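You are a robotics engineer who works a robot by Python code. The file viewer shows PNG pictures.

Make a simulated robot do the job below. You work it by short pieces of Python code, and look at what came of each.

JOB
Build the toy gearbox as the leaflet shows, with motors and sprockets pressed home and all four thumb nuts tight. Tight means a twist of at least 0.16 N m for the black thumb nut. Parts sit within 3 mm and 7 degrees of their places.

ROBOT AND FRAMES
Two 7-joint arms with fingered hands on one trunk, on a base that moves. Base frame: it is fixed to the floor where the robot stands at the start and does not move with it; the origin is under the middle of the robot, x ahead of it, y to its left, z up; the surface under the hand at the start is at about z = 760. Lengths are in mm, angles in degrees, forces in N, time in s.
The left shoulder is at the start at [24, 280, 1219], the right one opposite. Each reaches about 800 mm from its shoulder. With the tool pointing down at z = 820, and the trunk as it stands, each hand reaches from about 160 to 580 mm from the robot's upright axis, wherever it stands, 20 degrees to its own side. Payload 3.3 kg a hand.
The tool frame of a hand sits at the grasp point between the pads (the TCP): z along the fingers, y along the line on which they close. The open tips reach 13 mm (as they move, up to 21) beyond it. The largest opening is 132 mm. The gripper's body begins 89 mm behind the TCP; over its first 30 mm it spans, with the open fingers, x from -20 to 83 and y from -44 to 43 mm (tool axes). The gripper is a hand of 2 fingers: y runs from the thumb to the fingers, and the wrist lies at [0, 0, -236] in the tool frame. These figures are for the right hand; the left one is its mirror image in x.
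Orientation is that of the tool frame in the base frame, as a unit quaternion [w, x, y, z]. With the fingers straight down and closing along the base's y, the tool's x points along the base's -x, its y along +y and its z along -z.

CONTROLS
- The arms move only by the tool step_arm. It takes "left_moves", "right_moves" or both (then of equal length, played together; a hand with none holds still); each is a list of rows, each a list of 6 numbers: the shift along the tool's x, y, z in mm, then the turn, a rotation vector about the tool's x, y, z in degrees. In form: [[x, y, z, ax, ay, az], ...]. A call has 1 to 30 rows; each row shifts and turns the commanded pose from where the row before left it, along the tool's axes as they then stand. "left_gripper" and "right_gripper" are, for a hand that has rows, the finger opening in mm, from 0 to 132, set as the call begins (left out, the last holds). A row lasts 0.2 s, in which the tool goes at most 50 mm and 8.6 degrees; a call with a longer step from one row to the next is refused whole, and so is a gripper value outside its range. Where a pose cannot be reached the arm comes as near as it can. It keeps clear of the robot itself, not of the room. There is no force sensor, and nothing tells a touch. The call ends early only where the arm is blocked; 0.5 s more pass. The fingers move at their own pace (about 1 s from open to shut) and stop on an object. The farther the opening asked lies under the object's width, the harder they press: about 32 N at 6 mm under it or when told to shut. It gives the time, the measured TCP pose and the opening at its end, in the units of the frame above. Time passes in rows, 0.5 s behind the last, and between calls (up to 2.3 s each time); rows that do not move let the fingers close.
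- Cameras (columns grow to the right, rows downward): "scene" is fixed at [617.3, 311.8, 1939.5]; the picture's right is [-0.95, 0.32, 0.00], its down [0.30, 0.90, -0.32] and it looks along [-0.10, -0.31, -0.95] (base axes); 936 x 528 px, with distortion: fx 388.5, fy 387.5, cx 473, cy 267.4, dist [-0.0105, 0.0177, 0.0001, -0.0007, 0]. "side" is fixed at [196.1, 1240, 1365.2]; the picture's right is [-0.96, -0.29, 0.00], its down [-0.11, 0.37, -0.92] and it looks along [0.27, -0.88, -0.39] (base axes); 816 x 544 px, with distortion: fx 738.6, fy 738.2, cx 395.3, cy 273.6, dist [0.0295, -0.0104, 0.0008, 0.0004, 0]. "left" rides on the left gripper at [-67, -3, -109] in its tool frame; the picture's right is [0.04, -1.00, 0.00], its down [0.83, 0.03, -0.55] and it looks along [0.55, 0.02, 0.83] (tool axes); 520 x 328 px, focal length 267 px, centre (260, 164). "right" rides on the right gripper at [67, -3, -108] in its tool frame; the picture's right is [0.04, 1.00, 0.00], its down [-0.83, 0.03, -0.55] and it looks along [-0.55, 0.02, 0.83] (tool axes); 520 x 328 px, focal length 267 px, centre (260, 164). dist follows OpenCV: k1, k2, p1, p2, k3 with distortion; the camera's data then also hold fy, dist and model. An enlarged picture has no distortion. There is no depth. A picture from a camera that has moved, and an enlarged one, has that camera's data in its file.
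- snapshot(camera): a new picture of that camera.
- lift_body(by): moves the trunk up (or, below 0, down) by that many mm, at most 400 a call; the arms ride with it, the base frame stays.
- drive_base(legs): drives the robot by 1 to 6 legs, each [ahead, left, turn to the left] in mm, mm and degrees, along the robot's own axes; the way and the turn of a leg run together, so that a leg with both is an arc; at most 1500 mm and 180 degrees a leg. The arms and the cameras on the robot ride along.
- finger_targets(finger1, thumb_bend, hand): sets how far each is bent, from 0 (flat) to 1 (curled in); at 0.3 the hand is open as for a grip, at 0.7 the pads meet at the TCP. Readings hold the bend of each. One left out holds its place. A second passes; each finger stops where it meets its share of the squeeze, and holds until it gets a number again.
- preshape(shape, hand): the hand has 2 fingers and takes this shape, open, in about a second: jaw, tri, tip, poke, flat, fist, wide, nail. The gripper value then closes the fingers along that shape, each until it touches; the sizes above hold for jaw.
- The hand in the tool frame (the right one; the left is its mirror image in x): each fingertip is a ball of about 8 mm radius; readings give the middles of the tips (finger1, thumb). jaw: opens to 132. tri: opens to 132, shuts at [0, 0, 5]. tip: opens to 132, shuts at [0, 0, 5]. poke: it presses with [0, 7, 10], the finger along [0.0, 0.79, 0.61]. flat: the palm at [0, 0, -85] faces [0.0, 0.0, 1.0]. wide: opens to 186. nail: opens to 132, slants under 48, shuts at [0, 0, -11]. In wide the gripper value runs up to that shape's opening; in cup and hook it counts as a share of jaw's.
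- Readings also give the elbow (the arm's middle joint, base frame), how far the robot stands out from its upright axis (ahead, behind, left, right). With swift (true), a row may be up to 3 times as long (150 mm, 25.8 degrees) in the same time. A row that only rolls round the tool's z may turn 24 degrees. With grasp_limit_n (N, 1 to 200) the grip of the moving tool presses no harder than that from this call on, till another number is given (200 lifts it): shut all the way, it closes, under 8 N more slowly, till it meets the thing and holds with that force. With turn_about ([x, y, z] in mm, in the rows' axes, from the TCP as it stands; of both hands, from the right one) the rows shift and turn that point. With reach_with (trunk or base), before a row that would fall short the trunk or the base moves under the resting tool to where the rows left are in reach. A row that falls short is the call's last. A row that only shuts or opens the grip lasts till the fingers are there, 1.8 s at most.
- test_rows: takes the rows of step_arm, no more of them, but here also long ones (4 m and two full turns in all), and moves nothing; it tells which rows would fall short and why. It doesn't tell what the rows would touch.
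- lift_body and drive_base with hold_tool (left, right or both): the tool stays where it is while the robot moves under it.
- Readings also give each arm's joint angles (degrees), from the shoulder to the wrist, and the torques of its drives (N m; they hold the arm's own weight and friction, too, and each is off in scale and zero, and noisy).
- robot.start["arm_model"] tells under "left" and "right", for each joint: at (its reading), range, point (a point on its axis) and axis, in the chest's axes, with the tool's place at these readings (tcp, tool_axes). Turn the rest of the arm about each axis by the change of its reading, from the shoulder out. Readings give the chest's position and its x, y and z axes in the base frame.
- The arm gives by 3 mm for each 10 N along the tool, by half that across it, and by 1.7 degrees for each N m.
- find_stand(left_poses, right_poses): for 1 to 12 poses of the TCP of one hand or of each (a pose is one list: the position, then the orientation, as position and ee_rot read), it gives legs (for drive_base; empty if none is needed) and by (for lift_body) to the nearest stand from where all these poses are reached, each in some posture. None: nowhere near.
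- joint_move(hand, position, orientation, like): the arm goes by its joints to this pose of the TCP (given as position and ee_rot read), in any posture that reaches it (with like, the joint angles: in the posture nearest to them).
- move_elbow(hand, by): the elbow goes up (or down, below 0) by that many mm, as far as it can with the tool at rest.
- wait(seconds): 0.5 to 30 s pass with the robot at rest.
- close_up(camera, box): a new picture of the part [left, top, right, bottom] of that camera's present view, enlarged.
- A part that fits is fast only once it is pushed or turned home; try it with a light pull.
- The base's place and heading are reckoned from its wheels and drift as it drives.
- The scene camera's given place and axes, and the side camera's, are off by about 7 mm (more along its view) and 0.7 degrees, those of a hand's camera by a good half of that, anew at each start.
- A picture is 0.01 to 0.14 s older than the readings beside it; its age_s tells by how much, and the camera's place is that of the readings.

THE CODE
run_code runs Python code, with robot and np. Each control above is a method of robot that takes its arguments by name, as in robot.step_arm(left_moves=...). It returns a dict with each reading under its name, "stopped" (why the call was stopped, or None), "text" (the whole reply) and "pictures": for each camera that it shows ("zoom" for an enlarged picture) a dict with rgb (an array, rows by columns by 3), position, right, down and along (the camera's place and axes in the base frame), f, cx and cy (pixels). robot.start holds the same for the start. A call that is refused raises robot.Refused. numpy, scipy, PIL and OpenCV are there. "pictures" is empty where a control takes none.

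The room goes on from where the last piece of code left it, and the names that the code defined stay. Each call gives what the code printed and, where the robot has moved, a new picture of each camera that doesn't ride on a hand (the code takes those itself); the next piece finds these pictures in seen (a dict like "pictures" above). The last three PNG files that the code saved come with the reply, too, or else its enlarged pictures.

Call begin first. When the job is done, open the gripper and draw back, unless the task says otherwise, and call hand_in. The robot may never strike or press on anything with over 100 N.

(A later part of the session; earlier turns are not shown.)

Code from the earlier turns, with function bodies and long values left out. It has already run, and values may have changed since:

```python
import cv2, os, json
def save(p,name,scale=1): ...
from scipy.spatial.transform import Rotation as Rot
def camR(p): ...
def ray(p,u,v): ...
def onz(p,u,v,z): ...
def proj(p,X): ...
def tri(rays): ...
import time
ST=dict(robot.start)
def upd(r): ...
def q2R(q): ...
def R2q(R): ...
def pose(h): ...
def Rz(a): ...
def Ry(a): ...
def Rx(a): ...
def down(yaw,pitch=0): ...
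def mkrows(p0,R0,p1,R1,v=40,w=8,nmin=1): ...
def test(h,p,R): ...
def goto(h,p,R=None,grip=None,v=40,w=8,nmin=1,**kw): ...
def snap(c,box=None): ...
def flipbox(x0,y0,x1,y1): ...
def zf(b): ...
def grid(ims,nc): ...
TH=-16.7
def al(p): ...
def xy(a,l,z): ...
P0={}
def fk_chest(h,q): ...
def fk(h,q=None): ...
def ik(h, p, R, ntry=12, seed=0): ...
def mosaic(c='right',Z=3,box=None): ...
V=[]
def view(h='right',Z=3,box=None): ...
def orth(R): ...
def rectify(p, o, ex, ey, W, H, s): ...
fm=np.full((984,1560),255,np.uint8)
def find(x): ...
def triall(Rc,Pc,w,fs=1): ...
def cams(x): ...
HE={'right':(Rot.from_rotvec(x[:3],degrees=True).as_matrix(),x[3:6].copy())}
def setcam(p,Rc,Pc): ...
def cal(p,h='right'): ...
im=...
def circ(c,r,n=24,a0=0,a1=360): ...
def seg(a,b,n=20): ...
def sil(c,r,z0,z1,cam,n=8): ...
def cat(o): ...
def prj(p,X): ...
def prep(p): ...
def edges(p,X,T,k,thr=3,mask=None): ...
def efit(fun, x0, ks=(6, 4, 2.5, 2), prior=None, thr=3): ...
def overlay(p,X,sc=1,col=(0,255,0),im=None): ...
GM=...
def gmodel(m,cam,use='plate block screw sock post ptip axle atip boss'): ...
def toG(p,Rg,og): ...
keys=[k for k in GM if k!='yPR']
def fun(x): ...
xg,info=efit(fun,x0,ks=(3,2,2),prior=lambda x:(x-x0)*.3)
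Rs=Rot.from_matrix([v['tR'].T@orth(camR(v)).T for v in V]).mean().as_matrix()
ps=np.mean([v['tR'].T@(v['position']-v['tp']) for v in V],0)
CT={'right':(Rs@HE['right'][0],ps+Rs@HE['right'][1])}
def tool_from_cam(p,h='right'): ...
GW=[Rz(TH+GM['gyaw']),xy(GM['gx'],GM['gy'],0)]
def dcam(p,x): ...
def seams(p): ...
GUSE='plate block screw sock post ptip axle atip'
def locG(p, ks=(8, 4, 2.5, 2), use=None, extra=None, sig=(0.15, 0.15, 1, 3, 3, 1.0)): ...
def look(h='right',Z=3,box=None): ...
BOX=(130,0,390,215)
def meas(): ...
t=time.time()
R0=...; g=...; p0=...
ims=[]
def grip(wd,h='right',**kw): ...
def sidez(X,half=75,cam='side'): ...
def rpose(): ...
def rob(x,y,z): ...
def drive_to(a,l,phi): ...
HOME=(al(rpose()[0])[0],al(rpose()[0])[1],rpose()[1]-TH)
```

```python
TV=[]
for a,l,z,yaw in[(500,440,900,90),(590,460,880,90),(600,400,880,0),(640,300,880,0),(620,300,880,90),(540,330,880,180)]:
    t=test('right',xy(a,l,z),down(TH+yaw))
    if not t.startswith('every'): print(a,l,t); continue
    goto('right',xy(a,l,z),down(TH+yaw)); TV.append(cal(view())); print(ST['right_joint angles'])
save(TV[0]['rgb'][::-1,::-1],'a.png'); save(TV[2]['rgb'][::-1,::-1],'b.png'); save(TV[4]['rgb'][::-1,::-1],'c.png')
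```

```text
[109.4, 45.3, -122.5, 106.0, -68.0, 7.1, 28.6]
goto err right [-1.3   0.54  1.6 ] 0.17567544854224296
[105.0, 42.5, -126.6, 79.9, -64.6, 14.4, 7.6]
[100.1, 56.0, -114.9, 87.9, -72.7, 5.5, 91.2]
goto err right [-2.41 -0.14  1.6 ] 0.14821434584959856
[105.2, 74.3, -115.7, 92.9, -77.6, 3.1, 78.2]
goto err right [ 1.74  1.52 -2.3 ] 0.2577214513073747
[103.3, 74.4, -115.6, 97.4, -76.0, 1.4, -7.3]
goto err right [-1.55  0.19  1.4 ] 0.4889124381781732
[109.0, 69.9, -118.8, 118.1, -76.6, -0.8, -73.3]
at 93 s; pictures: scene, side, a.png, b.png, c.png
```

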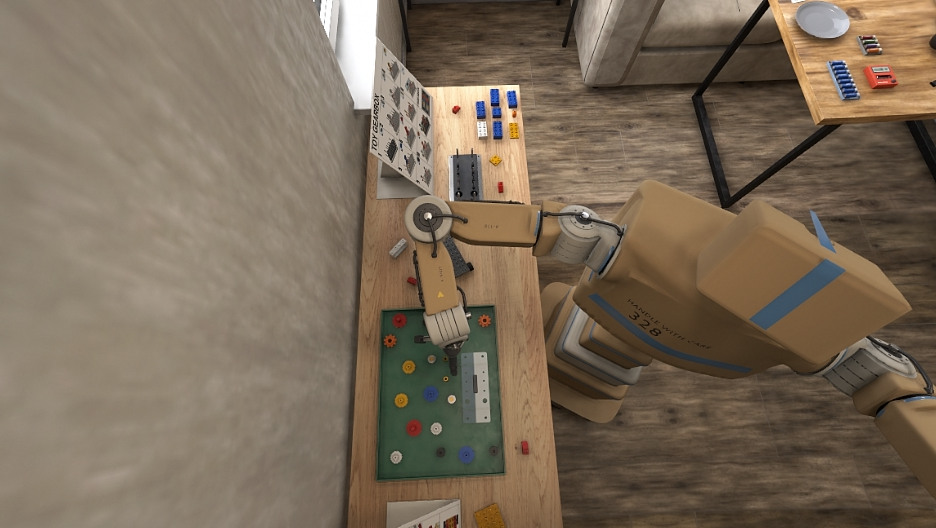

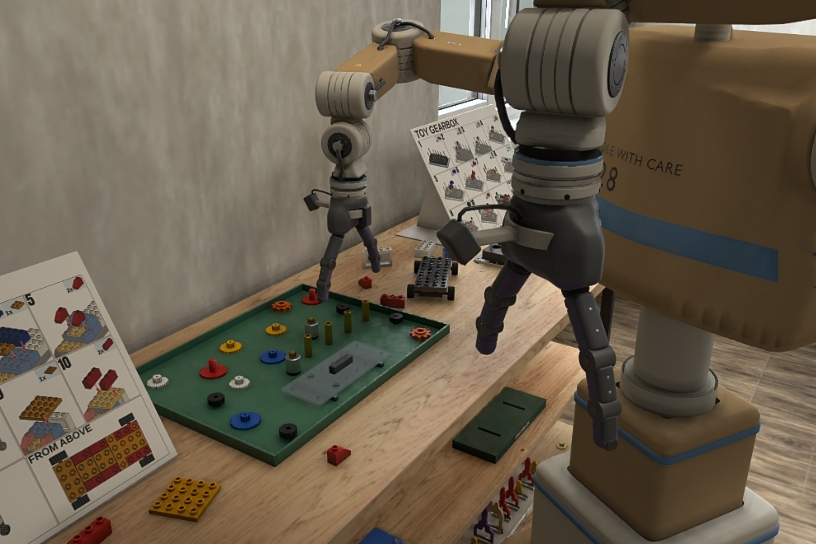

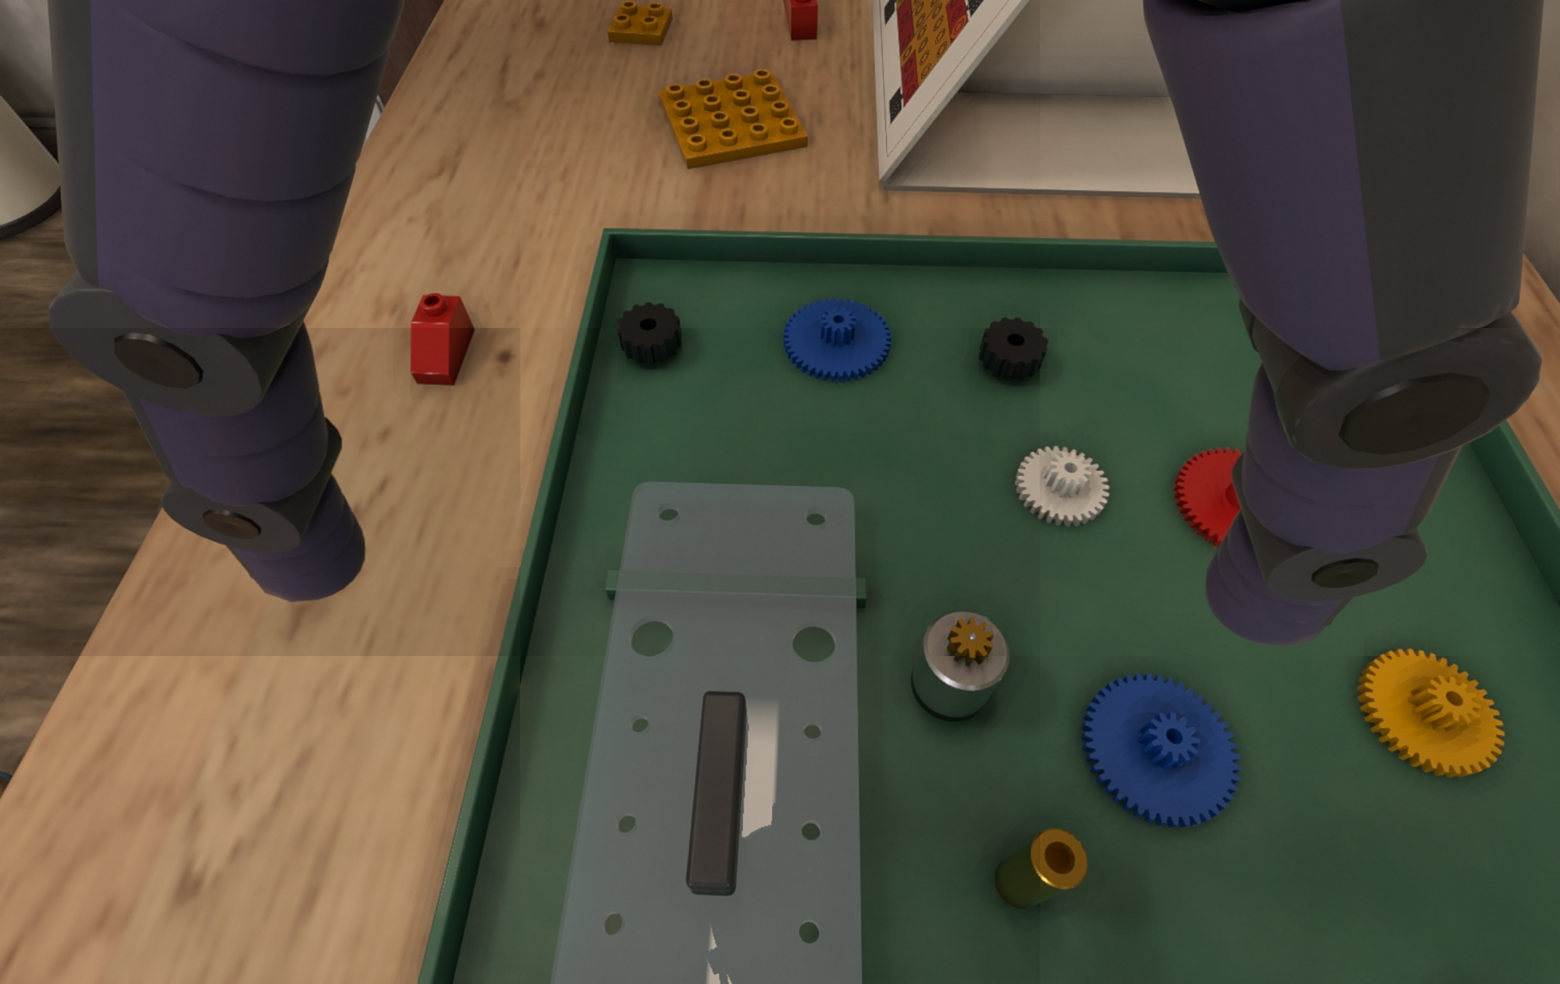

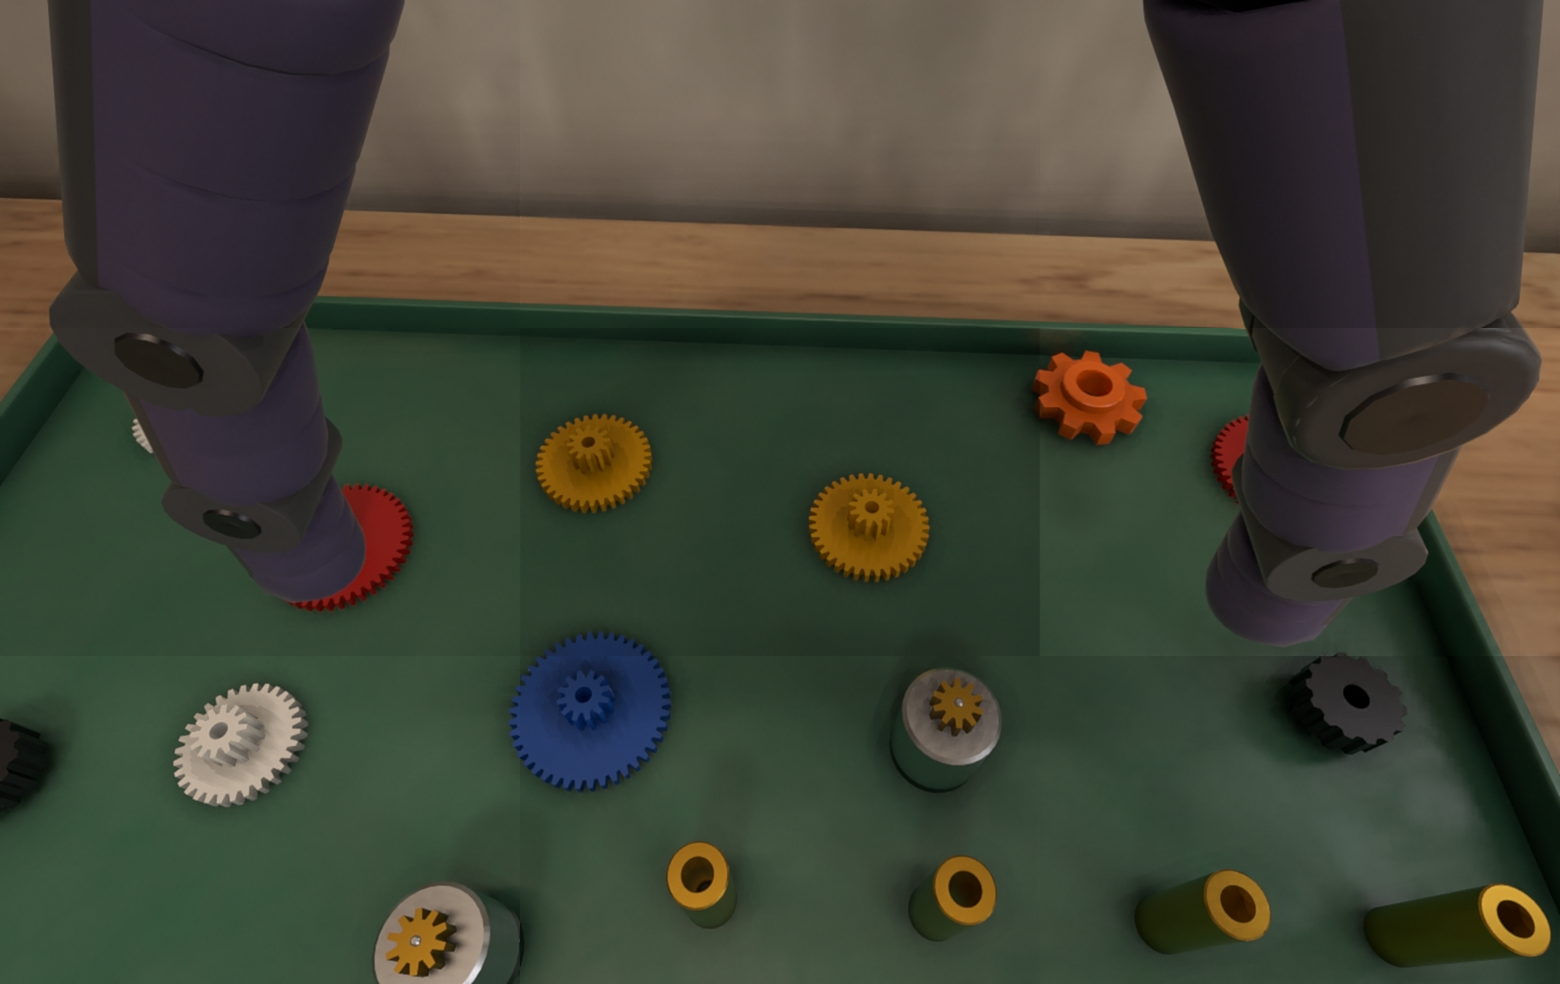

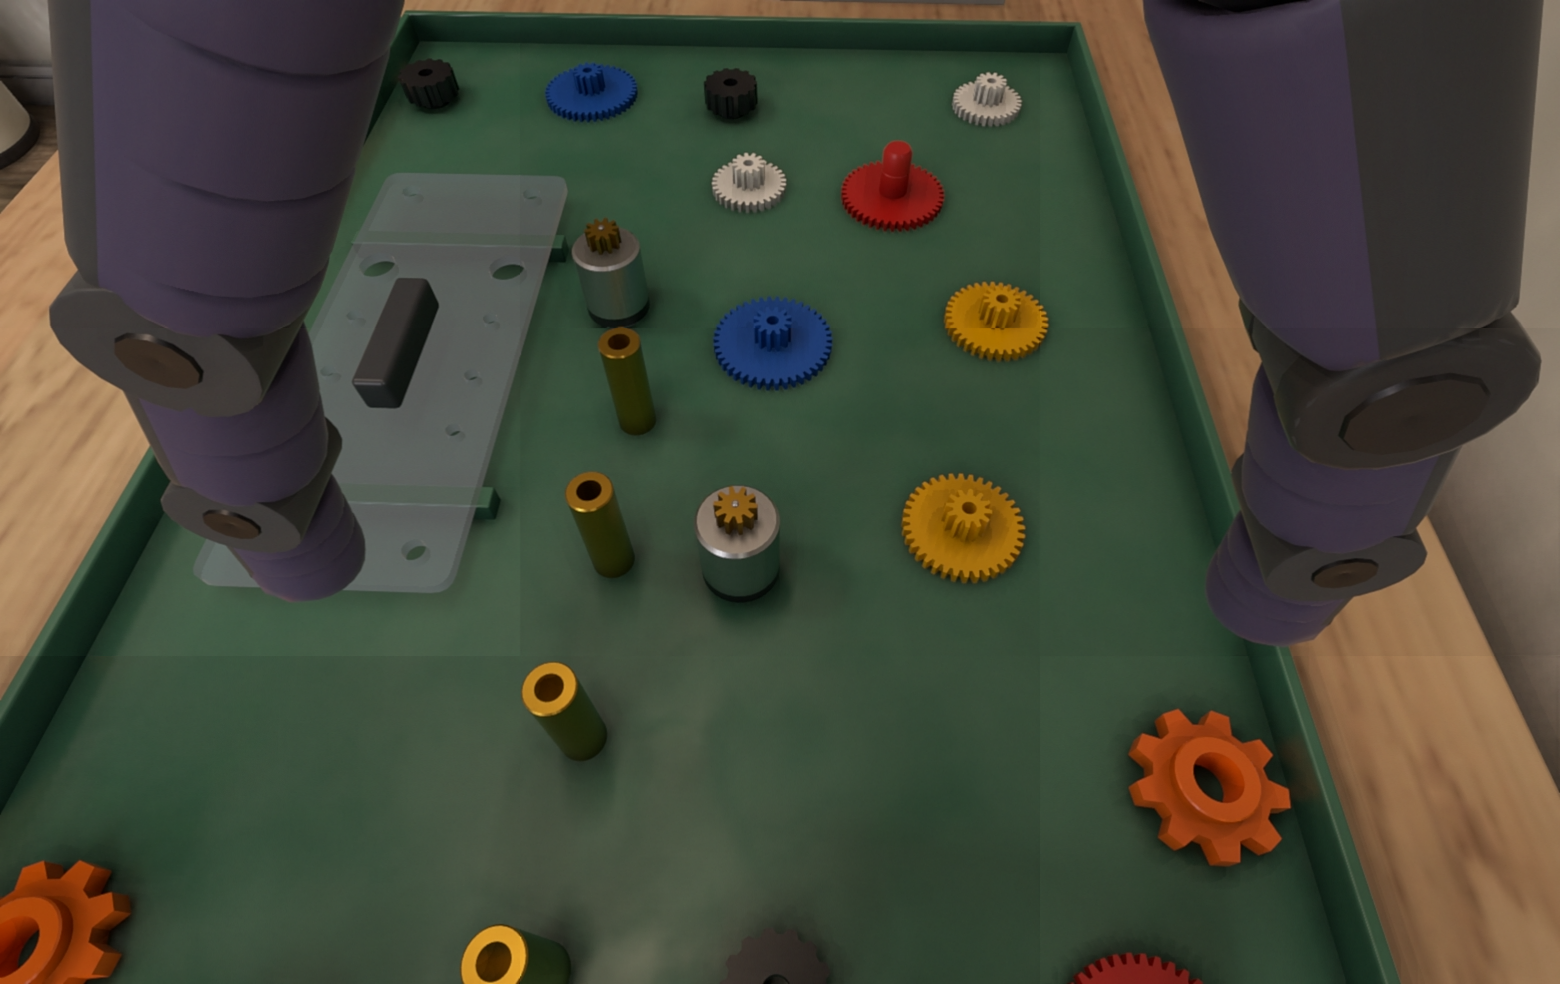

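```python
ck=dict(mot1={2:(960,703),4:(735,504)},mot2={0:(973,636),2:(416,941),4:(601,229)},yel1={2:(872,507),4:(969,508)},yel2={0:(1455,699),2:(588,442),4:(1002,298)},blu1={0:(1174,736),2:(583,694),4:(772,320)},blu2={0:(838,319),4:(589,70)},wh1={0:(1071,467),2:(218,731),4:(748,162)},sp4={0:(1060,858),2:(698,875),4:(620,342)},sp3={2:(965,888),4:(589,490)},sp2={2:(1238,904),4:(549,688)},sp1={2:(1515,919),4:(494,963)},spr2={2:(1094,381),4:(1218,779)},nut1={2:(1356,696),4:(776,985)},nut3={0:(1016,340),4:(731,82)},nut4={0:(648,324),4:(425,73)},cov_big={0:(814,644),4:(508,269)},cov_h={0:(712,884),4:(376,380)},trayc={0:(604,230),4:(405,12)},floorc={0:(616,258),4:(417,40)})
PT={}
for k,d in ck.items():
    X,e=tri([ray(TV[i],1560-u,984-v) for i,(u,v) in d.items()]); PT[k]=X; print(k,al(X),np.round(e,2),(al(X)-al(P0[k]))[:2] if k in P0 else '')
def crop(p,X,half,out=380):
    u=prj(p,np.array([X],float))[0]; d=np.linalg.norm(X-p['position']); k=half*p['f']/d; s=out/(2*k)
    return cv2.warpAffine(p['rgb'],np.array([[s,0,out/2-s*u[0]],[0,s,out/2-s*u[1]]]),(out,out),flags=cv2.INTER_CUBIC)[::-1,::-1]
save(grid([crop(TV[4],PT['mot1']-[0,0,15],35),crop(TV[4],PT['mot2']-[0,0,15],35),crop(TV[1],PT['wh1']-[0,0,5],30),crop(TV[1],PT['blu1']-[0,0,5],30),crop(TV[1],P0['red2']+xy(-10,10,5),35),crop(TV[3],P0['red1']+xy(-10,10,5),35),crop(TV[3],PT['spr2']-[0,0,5],30),crop(TV[3],PT['nut1']-[0,0,5],25)],4),'a.png')
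```

```text
mot1 [607.27 358.19 801.9 ] [0.46 0.46] [-9.66 -1.59]
mot2 [552.17 469.84 801.89] [1.13 1.23 0.96] [-8.77 -1.15]
yel1 [676.53 376.06 777.19] [0.86 0.86] [-10.94  -0.8 ]
yel2 [695.94 467.31 778.62] [1.15 1.36 1.06] [-10.8   -2.75]
blu1 [612.5  452.69 778.03] [1.02 1.31 1.03] [-10.54  -2.01]
blu2 [516.39 614.64 776.94] [0.14 0.14] [-8.7 -2. ]
wh1 [597.32 545.49 778.25] [1.05 1.28 0.98] [-9.96 -2.51]
sp4 [567.48 414.54 803.59] [1.09 1.13 0.46] [-9.44 -2.13]
sp3 [567.59 360.   803.14] [0.4 0.4] [-9.81 -1.1 ]
sp2 [568.05 304.56 803.41] [0.2 0.2] [-9.88 -1.26]
sp1 [568.66 249.46 803.67] [0.07 0.07] [-9.81 -0.41]
spr2 [732.72 298.86 776.69] [1.38 1.38] [-11.95  -0.3 ]
nut1 [623.29 249.13 780.46] [0.14 0.14] [-10.38   2.43]
nut3 [585.18 603.54 779.39] [0.46 0.46] [-8.99 -4.32]
nut4 [440.79 606.51 778.36] [0.54 0.54] [-8.58 -2.47]
cov_big [510.32 475.41 776.84] [0.04 0.04] 
cov_h [487.21 406.56 790.07] [0.67 0.67] 
trayc [413.52 663.12 777.92] [0.43 0.43] 
floorc [417.59 657.41 767.21] [0.81 0.81]
at 93 s; pictures: a.png
```

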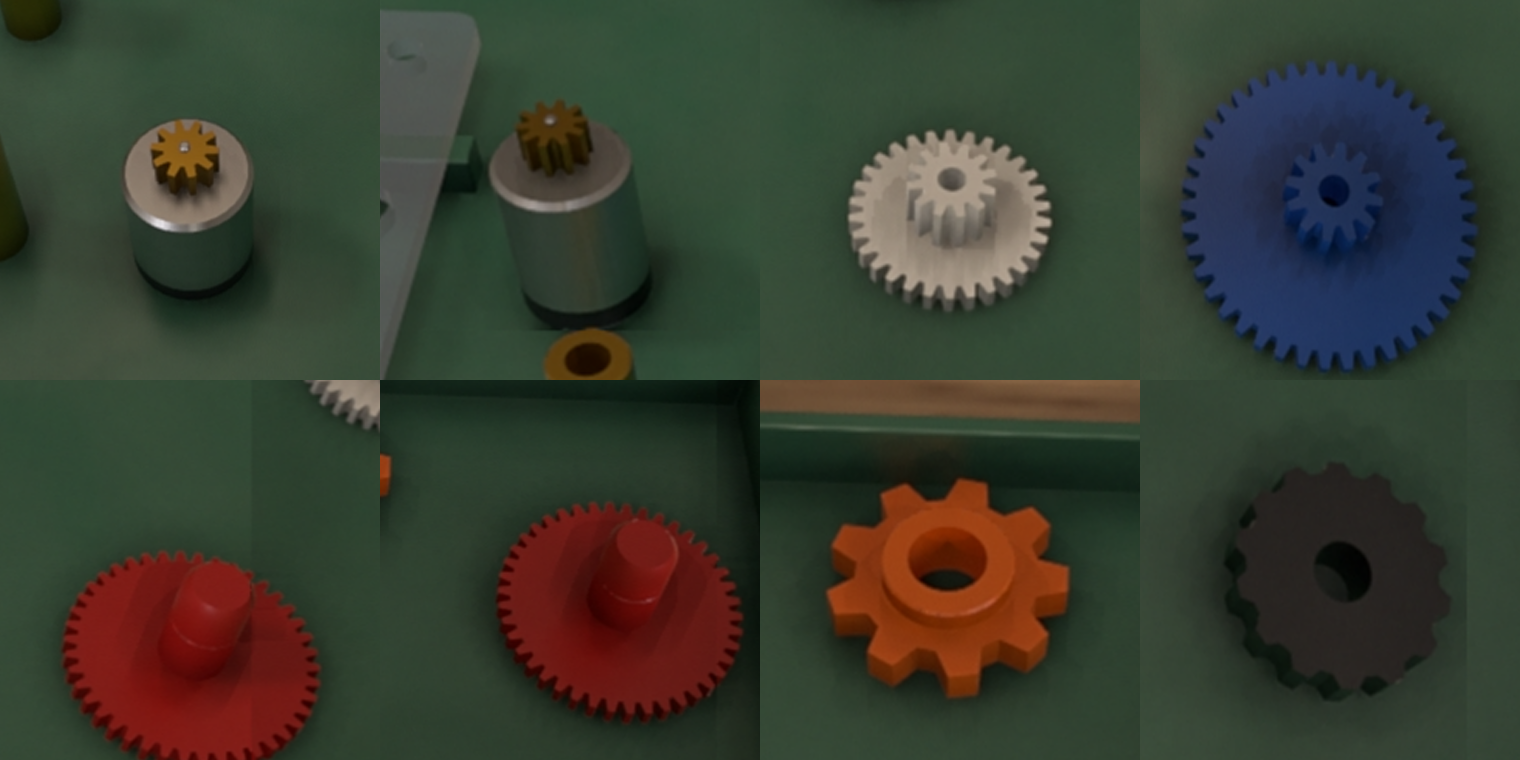

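```python
PM=dict(mr=12.,mrt=11.,mh=30.,mhp=37.,gt=4.,gh=13.5,gb=2.2,w0=.7,sl=.3,add=1.,ded=1.2,pw0=.7,psl=.25,rr=5.5,rrt=4.5,rh=28.,sr=6.,srt=5.6,sb=3.3,sh=39.,nr=13.,nh=14.,nb=3.,kr=19.,kroot=14.5,kt=6.,kh=12.,khr=10.3,kb=6.,kw=2.6,ksl=.15)
NT=dict(wh=30,yel=36,blu=42,red=42)
def teeth(N,z,ph,w0,sl,add,ded,rp=None,fl=(-.4,.45),root=True):
    if rp is None: rp=N/2
    a=np.radians(ph)+np.arange(N)*2*np.pi/N; er=np.c_[np.cos(a),np.sin(a),0*a]; et=np.c_[-np.sin(a),np.cos(a),0*a]; Z=np.array([0,0,z])
    o=[(er*(rp+add)+Z,et)]
    for s in(1,-1):
        for d in fl:
            t=er-s*sl*et; o.append((er*(rp+d)+s*(w0-sl*d)*et+Z,t/np.linalg.norm(t,axis=1)[:,None]))
    if root:
        b=a+np.pi/N; o.append((np.c_[np.cos(b),np.sin(b),0*b]*(rp-ded)+Z,np.c_[-np.sin(b),np.cos(b),0*b]))
    return cat(o)
def kind(n): return n.rstrip('0123456789')
def occl(XT,cam,r,z0,z1):
    X,T=XT; keep=np.ones(len(X),bool)
    for z in np.linspace(z0,z1,8):
        t=(z-X[:,2])/(cam[2]-X[:,2]); P=X+(cam-X)*t[:,None]; keep&=~((t>0)&(np.hypot(P[:,0],P[:,1])<r))
    return X[keep],T[keep]
def pmodel(k,m,cam,ph=0,ph2=0,cam0=None):
    O=np.zeros(3); a=np.degrees(np.arctan2(cam[1],cam[0])); Z=lambda z:np.array([0,0,z])
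    if k=='mot':
        return cat([circ(Z(m['mh']),m['mrt'],30,a-110,a+110),circ(Z(m['mh']-1),m['mr'],30,a-110,a+110),sil(O,m['mr'],1,m['mh']-2,cam,16),circ(Z(.3),m['mr']-.3,24,a-75,a+75),teeth(10,m['mhp'],ph,m['pw0'],m['psl'],m['add'],m['ded'])])
    if k in('wh','yel','blu'):
        return cat([teeth(NT[k],m['gt'],ph,m['w0'],m['sl'],m['add'],m['ded']),teeth(12,m['gh'],ph2,m['pw0'],m['psl'],m['add'],m['ded']),circ(Z(m['gh']),m['gb'],24)])
    if k=='red':
        return cat([teeth(42,m['gt'],ph,m['w0'],m['sl'],m['add'],m['ded']),circ(Z(m['rh']),m['rrt'],24),sil(O,m['rr'],m['gt']+1,m['rh']-3,cam,12)])
    if k=='sp':
        return cat([circ(Z(m['sh']),m['sb'],24),circ(Z(m['sh']),m['srt'],30),sil(O,m['sr'],1,m['sh']-2,cam,20),circ(Z(.2),m['sr']-.2,16,a-75,a+75)])
    if k=='nut':
        return cat([circ(Z(m['nh']),m['nb'],24),teeth(m.get('nN',14),m['nh'],ph,m.get('nw',1.2),m.get('nsl',.8),0.,m.get('nd',1.4),rp=m['nr'],fl=(-.7,))])
    if k=='spr':
        return cat([circ(Z(m['kh']),m['kb'],36),circ(Z(m['kh']),m['khr'],40),teeth(8,m['kt'],ph,m['kw'],m['ksl'],0.,m['kr']-m['kroot'],rp=m['kr'],fl=(-3.3,-2.5,-1.7,-.9))])
NPH=dict(mot=(10,0),wh=(30,12),yel=(36,12),blu=(42,12),red=(42,0),sp=(0,0),nut=(14,0),spr=(8,0))
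def grads(p):
    if 'gx' not in p:
        g=cv2.GaussianBlur(prep(p),(0,0),.6); p['gx']=cv2.Sobel(g,-1,1,0)/8; p['gy']=cv2.Sobel(g,-1,0,1)/8
    return p['gx'],p['gy']
def shiftscore(p,X,T,K,step=1,cap=12):
    gx,gy=grads(p); u=prj(p,X); t=prj(p,X+.1*T)-u; t/=np.linalg.norm(t,axis=1)[:,None]+1e-12
    H,W=gx.shape[:2]; S=np.zeros((len(range(-K,K+1,step)),)*2,np.float32)
    for (a,b),(tx,ty) in zip(u.astype(int),t):
        if a-K<0 or b-K<0 or a+K>=W or b+K>=H: continue
        A=gx[b-K:b+K+1:step,a-K:a+K+1:step]; B=gy[b-K:b+K+1:step,a-K:a+K+1:step]
        n=np.sqrt(((-ty*A+tx*B)**2).sum(2)); tt=np.sqrt(((tx*A+ty*B)**2).sum(2))
        S+=np.sqrt(np.minimum(n,cap))-np.sqrt(np.minimum(tt,cap))
    j=np.unravel_index(S.argmax(),S.shape); return float(S.max()),np.array([j[1]*step-K,j[0]*step-K],float)
def place(k,m,p,c,R=np.eye(3),ph=0,ph2=0):
    X,T=pmodel(k,m,R.T@(p['position']-c),ph,ph2); return X@R.T+c,T@R.T
def coarse(p,k,c,K=14,R=np.eye(3),m=None):
    m=m or PM; n1,n2=NPH[k]; best=None; c=np.array(c,float)
    for ph in (np.arange(8)*360/n1/8 if n1 else [0]):
        s,d=shiftscore(p,*place(k,m,p,c,R,ph,ph),K)
        if best is None or s>best[0]: best=(s,d,ph)
    s,d,ph=best; ref=c+R@[0,0,dict(mot=25,sp=25,nut=14).get(k,6)]
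    u=prj(p,ref[None])[0]+d; c=c+onz(p,u[0],u[1],ref[2])-ref; ph2=0
    if n2: ph2=max(np.arange(10)*3.,key=lambda a:shiftscore(p,*place(k,m,p,c,R,ph,a),1)[0])
    return c,ph,ph2,s
ZF=764.5
for k in P0:
    if k not in PT: PT[k]=P0[k]+xy(-10.5,-1,0)
for v in TV: v['mask']=fm
obs=[]
for n in P0:
    if n=='cover': continue
    for i,v in enumerate(TV):
        c=np.r_[PT[n][:2],ZF]; U=prj(v,np.array([c+[dx,dy,dz] for dx in(-14,14) for dy in(-14,14) for dz in(0,30 if kind(n) in('mot','sp','red') else 12)]))
        if U.min()<30 or U[:,0].max()>1530 or U[:,1].max()>954 or np.linalg.norm(c-v['position'])>330: continue
        if not cv2.dilate(fm,np.ones((25,25),np.uint8))[U[:,1].astype(int),U[:,0].astype(int)].all(): continue
        cc,ph,ph2,s=coarse(v,kind(n),c); obs.append((n,i,cc,ph,ph2,s)); print(n,i,al(cc)[:2],round(ph,1),ph2,round(s))
```

```text
red1 3 [705.89 238.29] 0.0 0 423
red2 1 [659.74 540.73] 4.3 0 369
spr1 5 [450.13 246.88] 16.9 0 183
spr2 2 [733.17 299.14] 0.0 0 178
spr2 3 [730.69 299.11] 39.4 0 171
spr2 4 [731.64 298.56] 39.4 0 181
nut1 2 [623.93 247.62] 6.4 0 126
nut1 3 [622.63 248.46] 6.4 0 90
nut2 5 [516.56 224.93] 0.0 0 127
nut3 1 [584.78 604.51] 9.6 0 133
sp1 5 [569.59 248.1 ] 0 0 154
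sp2 4 [568.35 304.33] 0 0 199
sp2 5 [569.16 303.55] 0 0 124
sp3 4 [567.42 359.32] 0 0 230
sp3 5 [568.7  358.82] 0 0 127
sp4 0 [568.63 413.91] 0 0 143
sp4 4 [566.9  414.08] 0 0 238
mot1 2 [607.73 358.9 ] 18.0 0 293
mot1 4 [606.99 358.18] 18.0 0 275
mot2 0 [552.96 468.97] 31.5 0 274
mot2 1 [551.86 468.51] 31.5 0 298
mot2 4 [551.54 469.28] 31.5 0 260
mot2 5 [552.18 469.61] 31.5 0 303
yel1 2 [676.88 376.37] 1.2 3.0 420
yel1 3 [675.23 376.36] 1.2 3.0 413
yel1 4 [675.85 375.3 ] 1.2 6.0 378
yel2 0 [697.61 467.09] 2.5 27.0 419
yel2 1 [696.84 466.55] 2.5 24.0 413
yel2 2 [697.09 468.88] 2.5 24.0 344
yel2 4 [695.2  467.28] 2.5 27.0 225
blu1 0 [613.54 452.15] 3.2 3.0 635
blu1 1 [612.75 451.44] 3.2 3.0 616
blu1 2 [612.7  454.12] 3.2 3.0 597
blu1 3 [611.29 453.14] 3.2 3.0 615
blu1 4 [611.79 452.15] 3.2 3.0 392
blu2 1 [515.82 613.55] 0.0 27.0 376
wh1 0 [598.32 545.11] 3.0 27.0 346
wh1 1 [597.34 544.7 ] 3.0 24.0 339
wh1 2 [597.47 547.49] 1.5 27.0 369
at 93 s; pictures: none, as the robot has not moved
```

```python
def gn(blocks,x,sig,ks,iters=3,thr=2.):
    # blocks: list of (idx list, fun(xsub)->(pic,X,T)); prior x0 +- sig
    x=np.array(x,float); x0=x.copy()
    for k in ks:
        E=[]
        for idx,fn in blocks: p,X,T=fn(x[idx]); E.append(edges(p,X,T,k,thr))
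        for it in range(iters):
            A=np.diag(1/sig**2); b=(x0-x)/sig**2
            for (idx,fn),e in zip(blocks,E):
                def res(xs):
                    p,X,T=fn(xs); return ((prj(p,X)-e[0])*e[1]).sum(1)
                xs=x[idx]; r=res(xs); J=np.array([(res(xs+1e-3*np.eye(len(idx))[j])-r)/1e-3 for j in range(len(idx))]).T
                w=e[2]/(1+(r/max(k/4,.4))**2)/.5**2
                A[np.ix_(idx,idx)]+=J.T@(J*w[:,None]); b[idx]-=J.T@(w*r)
            x=x+np.linalg.solve(A,b)
    d=np.concatenate([e[3][e[2]>0] for e in E]); N=sum(len(e[3]) for e in E)
    return x,dict(med=round(float(np.median(np.abs(d))),2) if len(d) else 9,inl=int((np.abs(d)<.8).sum()),n=N),np.sqrt(np.diag(np.linalg.inv(A)))
PM.update(nN=14,nw=1.2,nsl=.8,nd=1.4)
SK=dict(mot='mr mrt mh mhp pw0 psl add ded',wh='gt gh gb w0 sl add ded pw0 psl',red='gt w0 sl add ded rr rrt rh',sp='sr srt sb sh',nut='nr nh nb nw nd',spr='kr kroot kt kh khr kb kw ksl'); SK['yel']=SK['blu']=SK['wh']
names=[];xs=[];sg=[]
def var(n,v,s):
    if n not in names: names.append(n); xs.append(v); sg.append(s)
    return names.index(n)
def dcam2(p,x): return setcam(p,Rot.from_rotvec(x[:3],degrees=True).as_matrix()@camR(p).T,p['position']+x[3:6])
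blocks=[]
off={i:np.mean([np.mean([o[2] for o in obs if o[0]==n],0)-c for n,j,c,*_ in obs if j==i],0) for i in range(6)}
for n,i,c,ph,ph2,s in obs:
    k=kind(n); sk=SK[k].split(); cm=np.mean([o[2]+off[o[1]] for o in obs if o[0]==n],0)
    idx=[var((i,j),0 if j<3 else off[i][j-3],.08 if j<3 else .7) for j in range(6)]+[var((n,'x'),cm[0],5),var((n,'y'),cm[1],5),var('zf',ZF,3),var((n,'p'),ph,5),var((n,'q'),ph2,5)]+[var(a,PM[a],2 if PM[a]>2 else .3) for a in sk]
    def fn(x,i=i,k=k,sk=sk):
        p=dcam2(TV[i],x[:6]); m=dict(PM); m.update(zip(sk,x[11:])); return (p,)+place(k,m,p,x[6:9],np.eye(3),x[9],x[10])
    blocks.append((idx,fn))
t=time.time(); xt,info,sd=gn(blocks,xs,np.array(sg),(4,3,3,2,2,1.5)); print(info,time.time()-t)
print({n:round(float(v),2) for n,v in zip(names,xt) if isinstance(n,str)})
print(np.array([[xt[names.index((i,j))] for j in range(6)] for i in range(6)]))
def crop2(p,X,half=None,out=380):
    U=prj(p,X); u=(U.min(0)+U.max(0))/2; k=(U.max(0)-U.min(0)).max()*.58 if half is None else half; s=out/(2*k)
    im=cv2.warpAffine(p['rgb'],np.array([[s,0,out/2-s*(u[0]-.5)-.5],[0,s,out/2-s*(u[1]-.5)-.5]]),(out,out),flags=cv2.INTER_CUBIC)
    for a in (U-u)*s+out/2-.5: cv2.circle(im,(int(a[0]*16),int(a[1]*16)),14,(0,255,255),-1,cv2.LINE_AA,4)
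    return im[::-1,::-1]
sel=[('mot1',4),('mot2',1),('wh1',1),('yel1',3),('blu1',1),('red1',3),('red2',1),('sp3',4),('nut1',3),('nut2',5),('spr2',3),('spr1',5)]
ims=[]
for (idx,fn),o in zip(blocks,obs):
    if o[:2] in sel: p,X,T=fn(xt[idx]); ims.append(crop2(p,X))
save(grid(ims,4),'a.png')
```

```text
{'med': 0.14, 'inl': 6896, 'n': 8470} 11.048494577407837
{'zf': 765.92, 'gt': 3.63, 'w0': 0.85, 'sl': 0.21, 'add': 1.02, 'ded': 1.11, 'rr': 6.02, 'rrt': 4.63, 'rh': 27.32, 'kr': 19.26, 'kroot': 14.27, 'kt': 4.77, 'kh': 11.46, 'khr': 10.52, 'kb': 6.07, 'kw': 1.61, 'ksl': 0.37, 'nr': 12.46, 'nh': 13.47, 'nb': 3.23, 'nw': 0.85, 'nd': 1.23, 'sr': 6.4, 'srt': 6.19, 'sb': 3.35, 'sh': 39.29, 'mr': 11.97, 'mrt': 10.95, 'mh': 29.51, 'mhp': 36.98, 'pw0': 0.77, 'psl': 0.12, 'gh': 12.6, 'gb': 2.14}
[[-0.02  0.09 -0.   -0.31  0.74 -0.1 ]
 [-0.03  0.08 -0.02  0.16  1.15 -0.45]
 [-0.03  0.02  0.02 -0.25 -1.27 -0.95]
 [ 0.    0.01  0.03  0.68 -1.11  0.47]
 [-0.06  0.03  0.    0.18 -0.03  1.48]
 [ 0.02  0.02 -0.01 -0.56  0.6  -0.54]]
at 93 s; pictures: a.png
```

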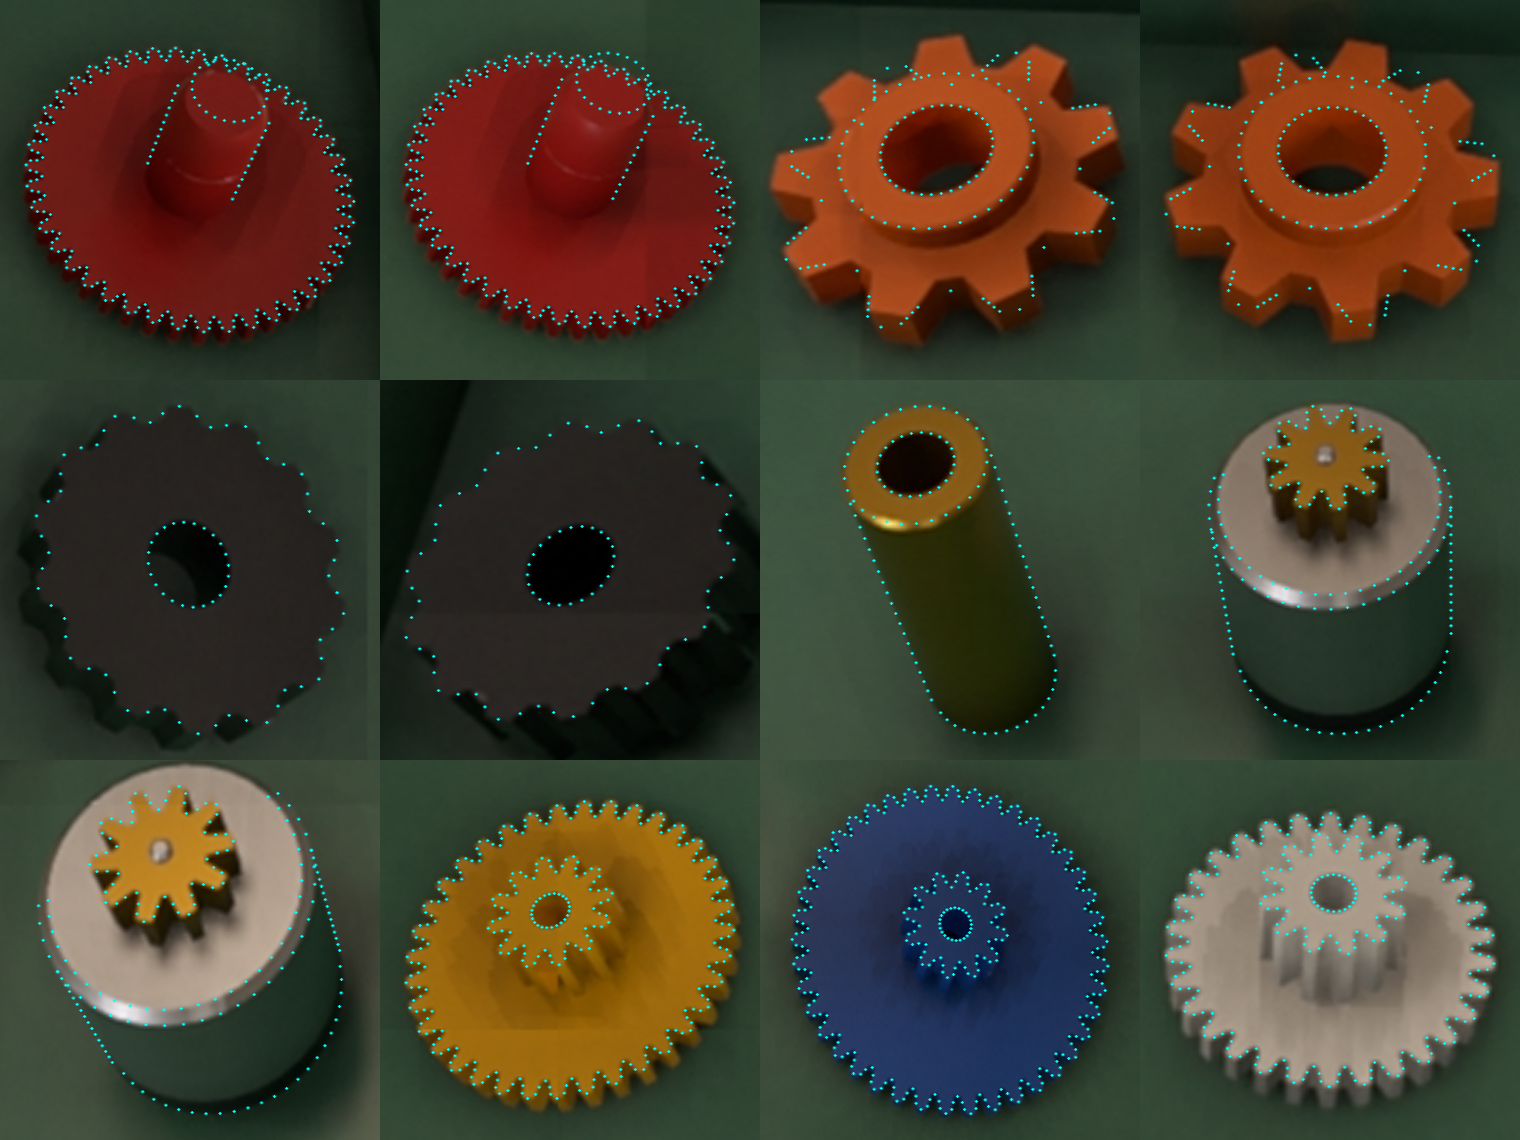

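```python
PM.update({n:float(v) for n,v in zip(names,xt) if isinstance(n,str) and n!='zf'}); ZF=float(xt[names.index('zf')])
for n in P0:
    if (n,'x') in names: PT[n]=np.array([xt[names.index((n,'x'))],xt[names.index((n,'y'))],ZF])
    else: PT[n]=np.r_[PT[n][:2],ZF]
TVB=[dcam2(TV[i],np.array([xt[names.index((i,j))] for j in range(6)])) for i in range(6)]
def intool(p,h='right'): return setcam(p,CT[h][0],CT[h][1])
def ballsil(c,r,cam,n=40):
    d=c-cam; D=np.linalg.norm(d); d=d/D; e1=np.cross(d,[0,1,0]); e1/=np.linalg.norm(e1); e2=np.cross(d,e1)
    t=np.linspace(0,2*np.pi,n,endpoint=False)[:,None]; rr=r*np.sqrt(1-(r/D)**2)
    return c-d*r*r/D+rr*(np.cos(t)*e1+np.sin(t)*e2),-np.sin(t)*e1+np.cos(t)*e2
ims=[];FP=[]
for wd in(50,30,18,0):
    grip(wd,grasp_limit_n=10); upd(robot.wait(seconds=1)); p=intool(look(box=(173,85,346,194))); FP.append((p,ST['right_fingertips']))
    print(wd,ST['right_grip_width'],ST['right_fingertips'])
    X=np.vstack([ballsil(np.array(c),8,p['position'])[0] for c in ST['right_fingertips']])
    ims.append(overlay(p,X,1.5)[::-1,::-1])
save(grid(ims,2),'a.png')
```

```text
50 50.1 [[0.4, 32.7, 6.0], [-0.2, -34.1, 4.0]]
30 30.3 [[0.1, 23.1, 4.8], [0.4, -23.8, 4.1]]
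18 17.4 [[-0.1, 16.8, 5.1], [-0.6, -18.1, 5.6]]
0 0.0 [[0.3, 5.3, 5.3], [-0.4, -5.9, 5.1]]
at 104 s; pictures: scene, side, a.png
```

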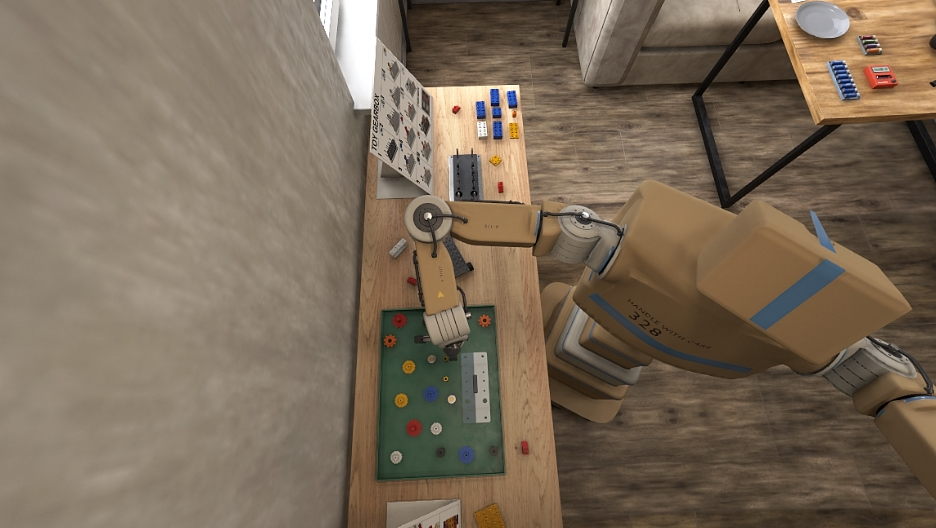

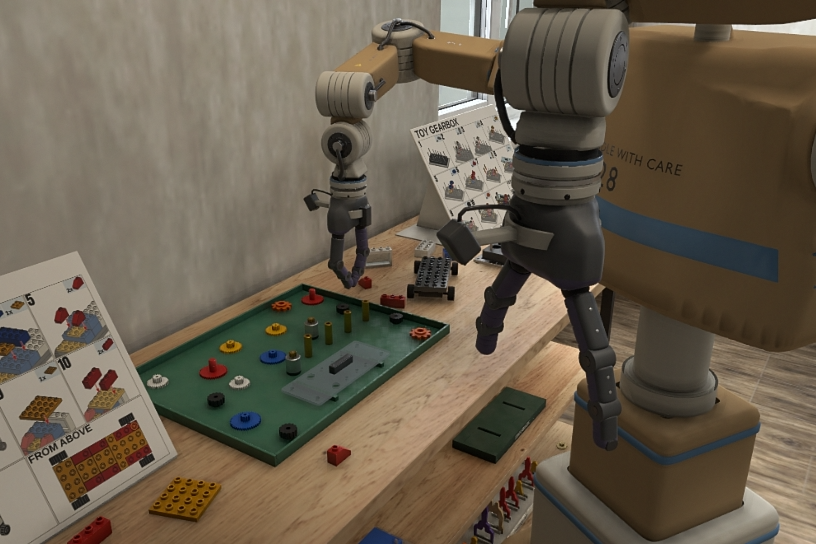

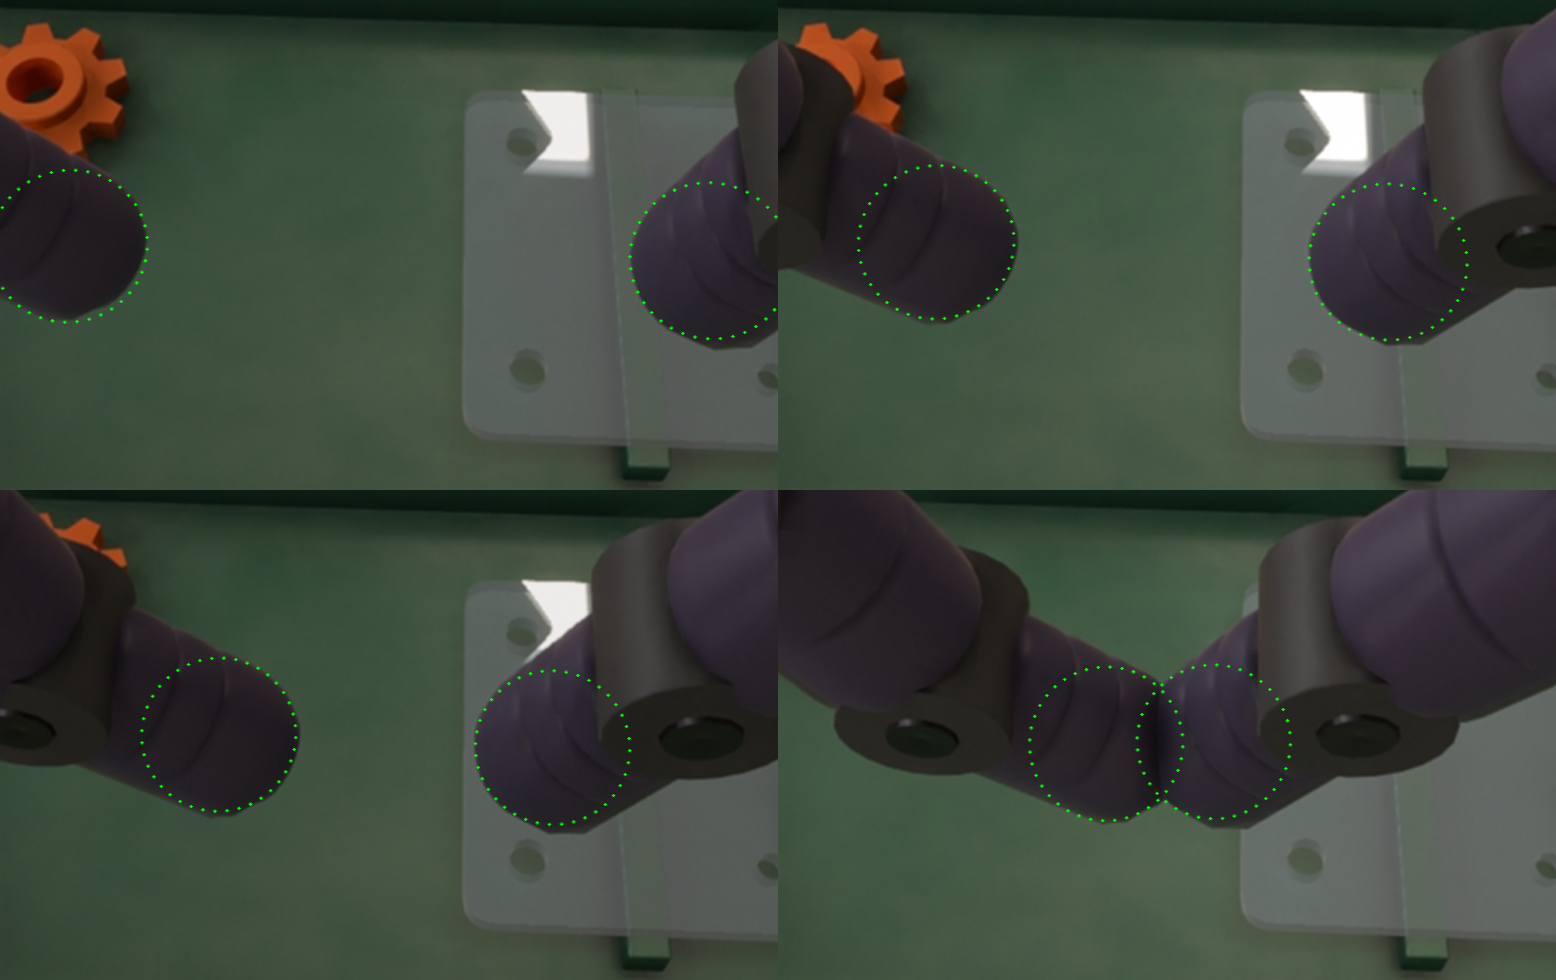

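```python
_pm_old=pmodel
def pmodel(k,m,cam,ph=0,ph2=0,cam0=None):
    if k=='spr':
        Z=lambda z:np.array([0,0,z])
        return cat([circ(Z(m['kh']),m['kb'],36),circ(Z(m['kh']),m['khr'],40),teeth(9,m['kt'],ph,m['kw'],m['ksl'],0.,m['kr']-m['kroot'],rp=m['kr'],fl=(-3.3,-2.5,-1.7,-.9))])
    return _pm_old(k,m,cam,ph,ph2)
NPH['spr']=(9,0); PM['rh']=26.3
def fmask(p,h='right',extra=()):
    # p in tool frame
    H,W=p['rgb'].shape[:2]; m=np.full((H,W),255,np.uint8); cam=p['position']
    def blob(a,ra,b,rb):
        U=np.vstack([prj(p,ballsil(np.array(c,float),r,cam,20)[0]) for c,r in((a,ra),(b,rb))])
        cv2.fillConvexPoly(m,cv2.convexHull(np.clip(U,-9000,9000).astype(np.int32)),0)
    for c in ST[h+'_fingertips']:
        c=np.array([0,c[1],5.]); s=np.sign(c[1]); k=abs(c[1])
        k1=c+[0,s*max(17-.3*k,-5),-20]; k2=np.array([0,s*(.45*k+36),-45])
        blob(c,9.3,k1,10); blob(k1,14,k2,14); blob(k2,16,[0,s*27,-80],12)
    for e in extra: blob(*e)
    return m
def shot(box=BOX,Z=3,h='right'):
    p=look(h,Z,box); prep(p); grads(p); p['mask']=fmask(intool(p,h),h); return p
def fitpart(p,k,c,R=np.eye(3),K=14,sig=(3,3,.7,.1,.1),ks=(3,2,1.5),phs=None):
    # c: bottom centre guess in p's frame; R: part axes (z up the part)
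    if phs is None: c,ph,ph2,s=coarse(p,k,c,K,R)
    else: ph,ph2=phs
    def fn(x): return (p,)+place(k,PM,p,x[:3],R@Rot.from_rotvec([x[3],x[4],0],degrees=True).as_matrix(),x[5],x[6])
    x,info,sd=gn([(list(range(7)),fn)],np.r_[c,0,0,ph,ph2],np.r_[sig,5,5],ks)
    return dict(c=x[:3],R=R@Rot.from_rotvec([x[3],x[4],0],degrees=True).as_matrix(),ph=x[5],ph2=x[6],info=info,X=fn(x)[1],p=p,sd=sd,tilt=x[3:5],k=k)
def rel(d,rot=(0,0,0),h='right',v=40,w=8,hold=0,**kw):
    rows=mkrows(np.zeros(3),np.eye(3),np.array(d,float),Rot.from_rotvec(rot,degrees=True).as_matrix(),v,w)+[[0.]*6]*hold
    return upd(robot.step_arm(**{h+'_moves':rows},**kw))
YM=-.5
def over(name,zb,hgt,K=14,tol=.5,n=4,fix=None):
    # servo so that the ball centres are hgt above the grasp height zb (over the part's bottom)
    k=kind(name)
    for i in range(n+1):
        p=shot(); f=fitpart(p,k,PT[name],K=K,sig=(3,3,1.5,.1,.1)); K=14
        tp,tR=tool_from_cam(p); PT[name]=np.r_[f['c'][:2],ZF]
        d=tR.T@(f['c']+[0,0,zb+hgt]-tp)-[0,YM,5]
        print(' over',name,hgt,d,f['info'],round(f['c'][2],1))
        if (np.abs(d[:2]).max()<tol and abs(d[2])<max(.7,tol)) or i==n: break
        assert np.linalg.norm(d)<30
        rel(d*(1 if np.linalg.norm(d)>1.5 else .8),v=10,hold=1)
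    return f,d
grip(40,grasp_limit_n=15)
goto('right',PT['mot1']+[0,0,110],down(TH+0))
f,d=over('mot1',25,70,K=25,tol=1.5)
rel([0,0,45],v=15); f,d=over('mot1',25,25,tol=1)
save(grid([crop2(f['p'],f['X'],out=500)],1),'a.png'); im=f['p']['rgb'].copy(); im[f['p']['mask']==0]//=2; save(im[::-1,::-1],'b.png')
```

```text
goto err right [-34.33  -3.34   2.18] 85.64059751695727
 over mot1 70 [12.1  32.79 12.1 ] {'med': 0.19, 'inl': 142, 'n': 176} 765.1
Traceback (most recent call last):
  File "code26", line 48, in <module>
    f,d=over('mot1',25,70,K=25,tol=1.5)
        ~~~~^^^^^^^^^^^^^^^^^^^^^^^^^^^
  File "code26", line 43, in over
    assert np.linalg.norm(d)<30
           ^^^^^^^^^^^^^^^^^^^^
AssertionError
at 110 s; pictures: scene, side, 460_zoom.png, 461_zoom.png, 462_zoom.png
```

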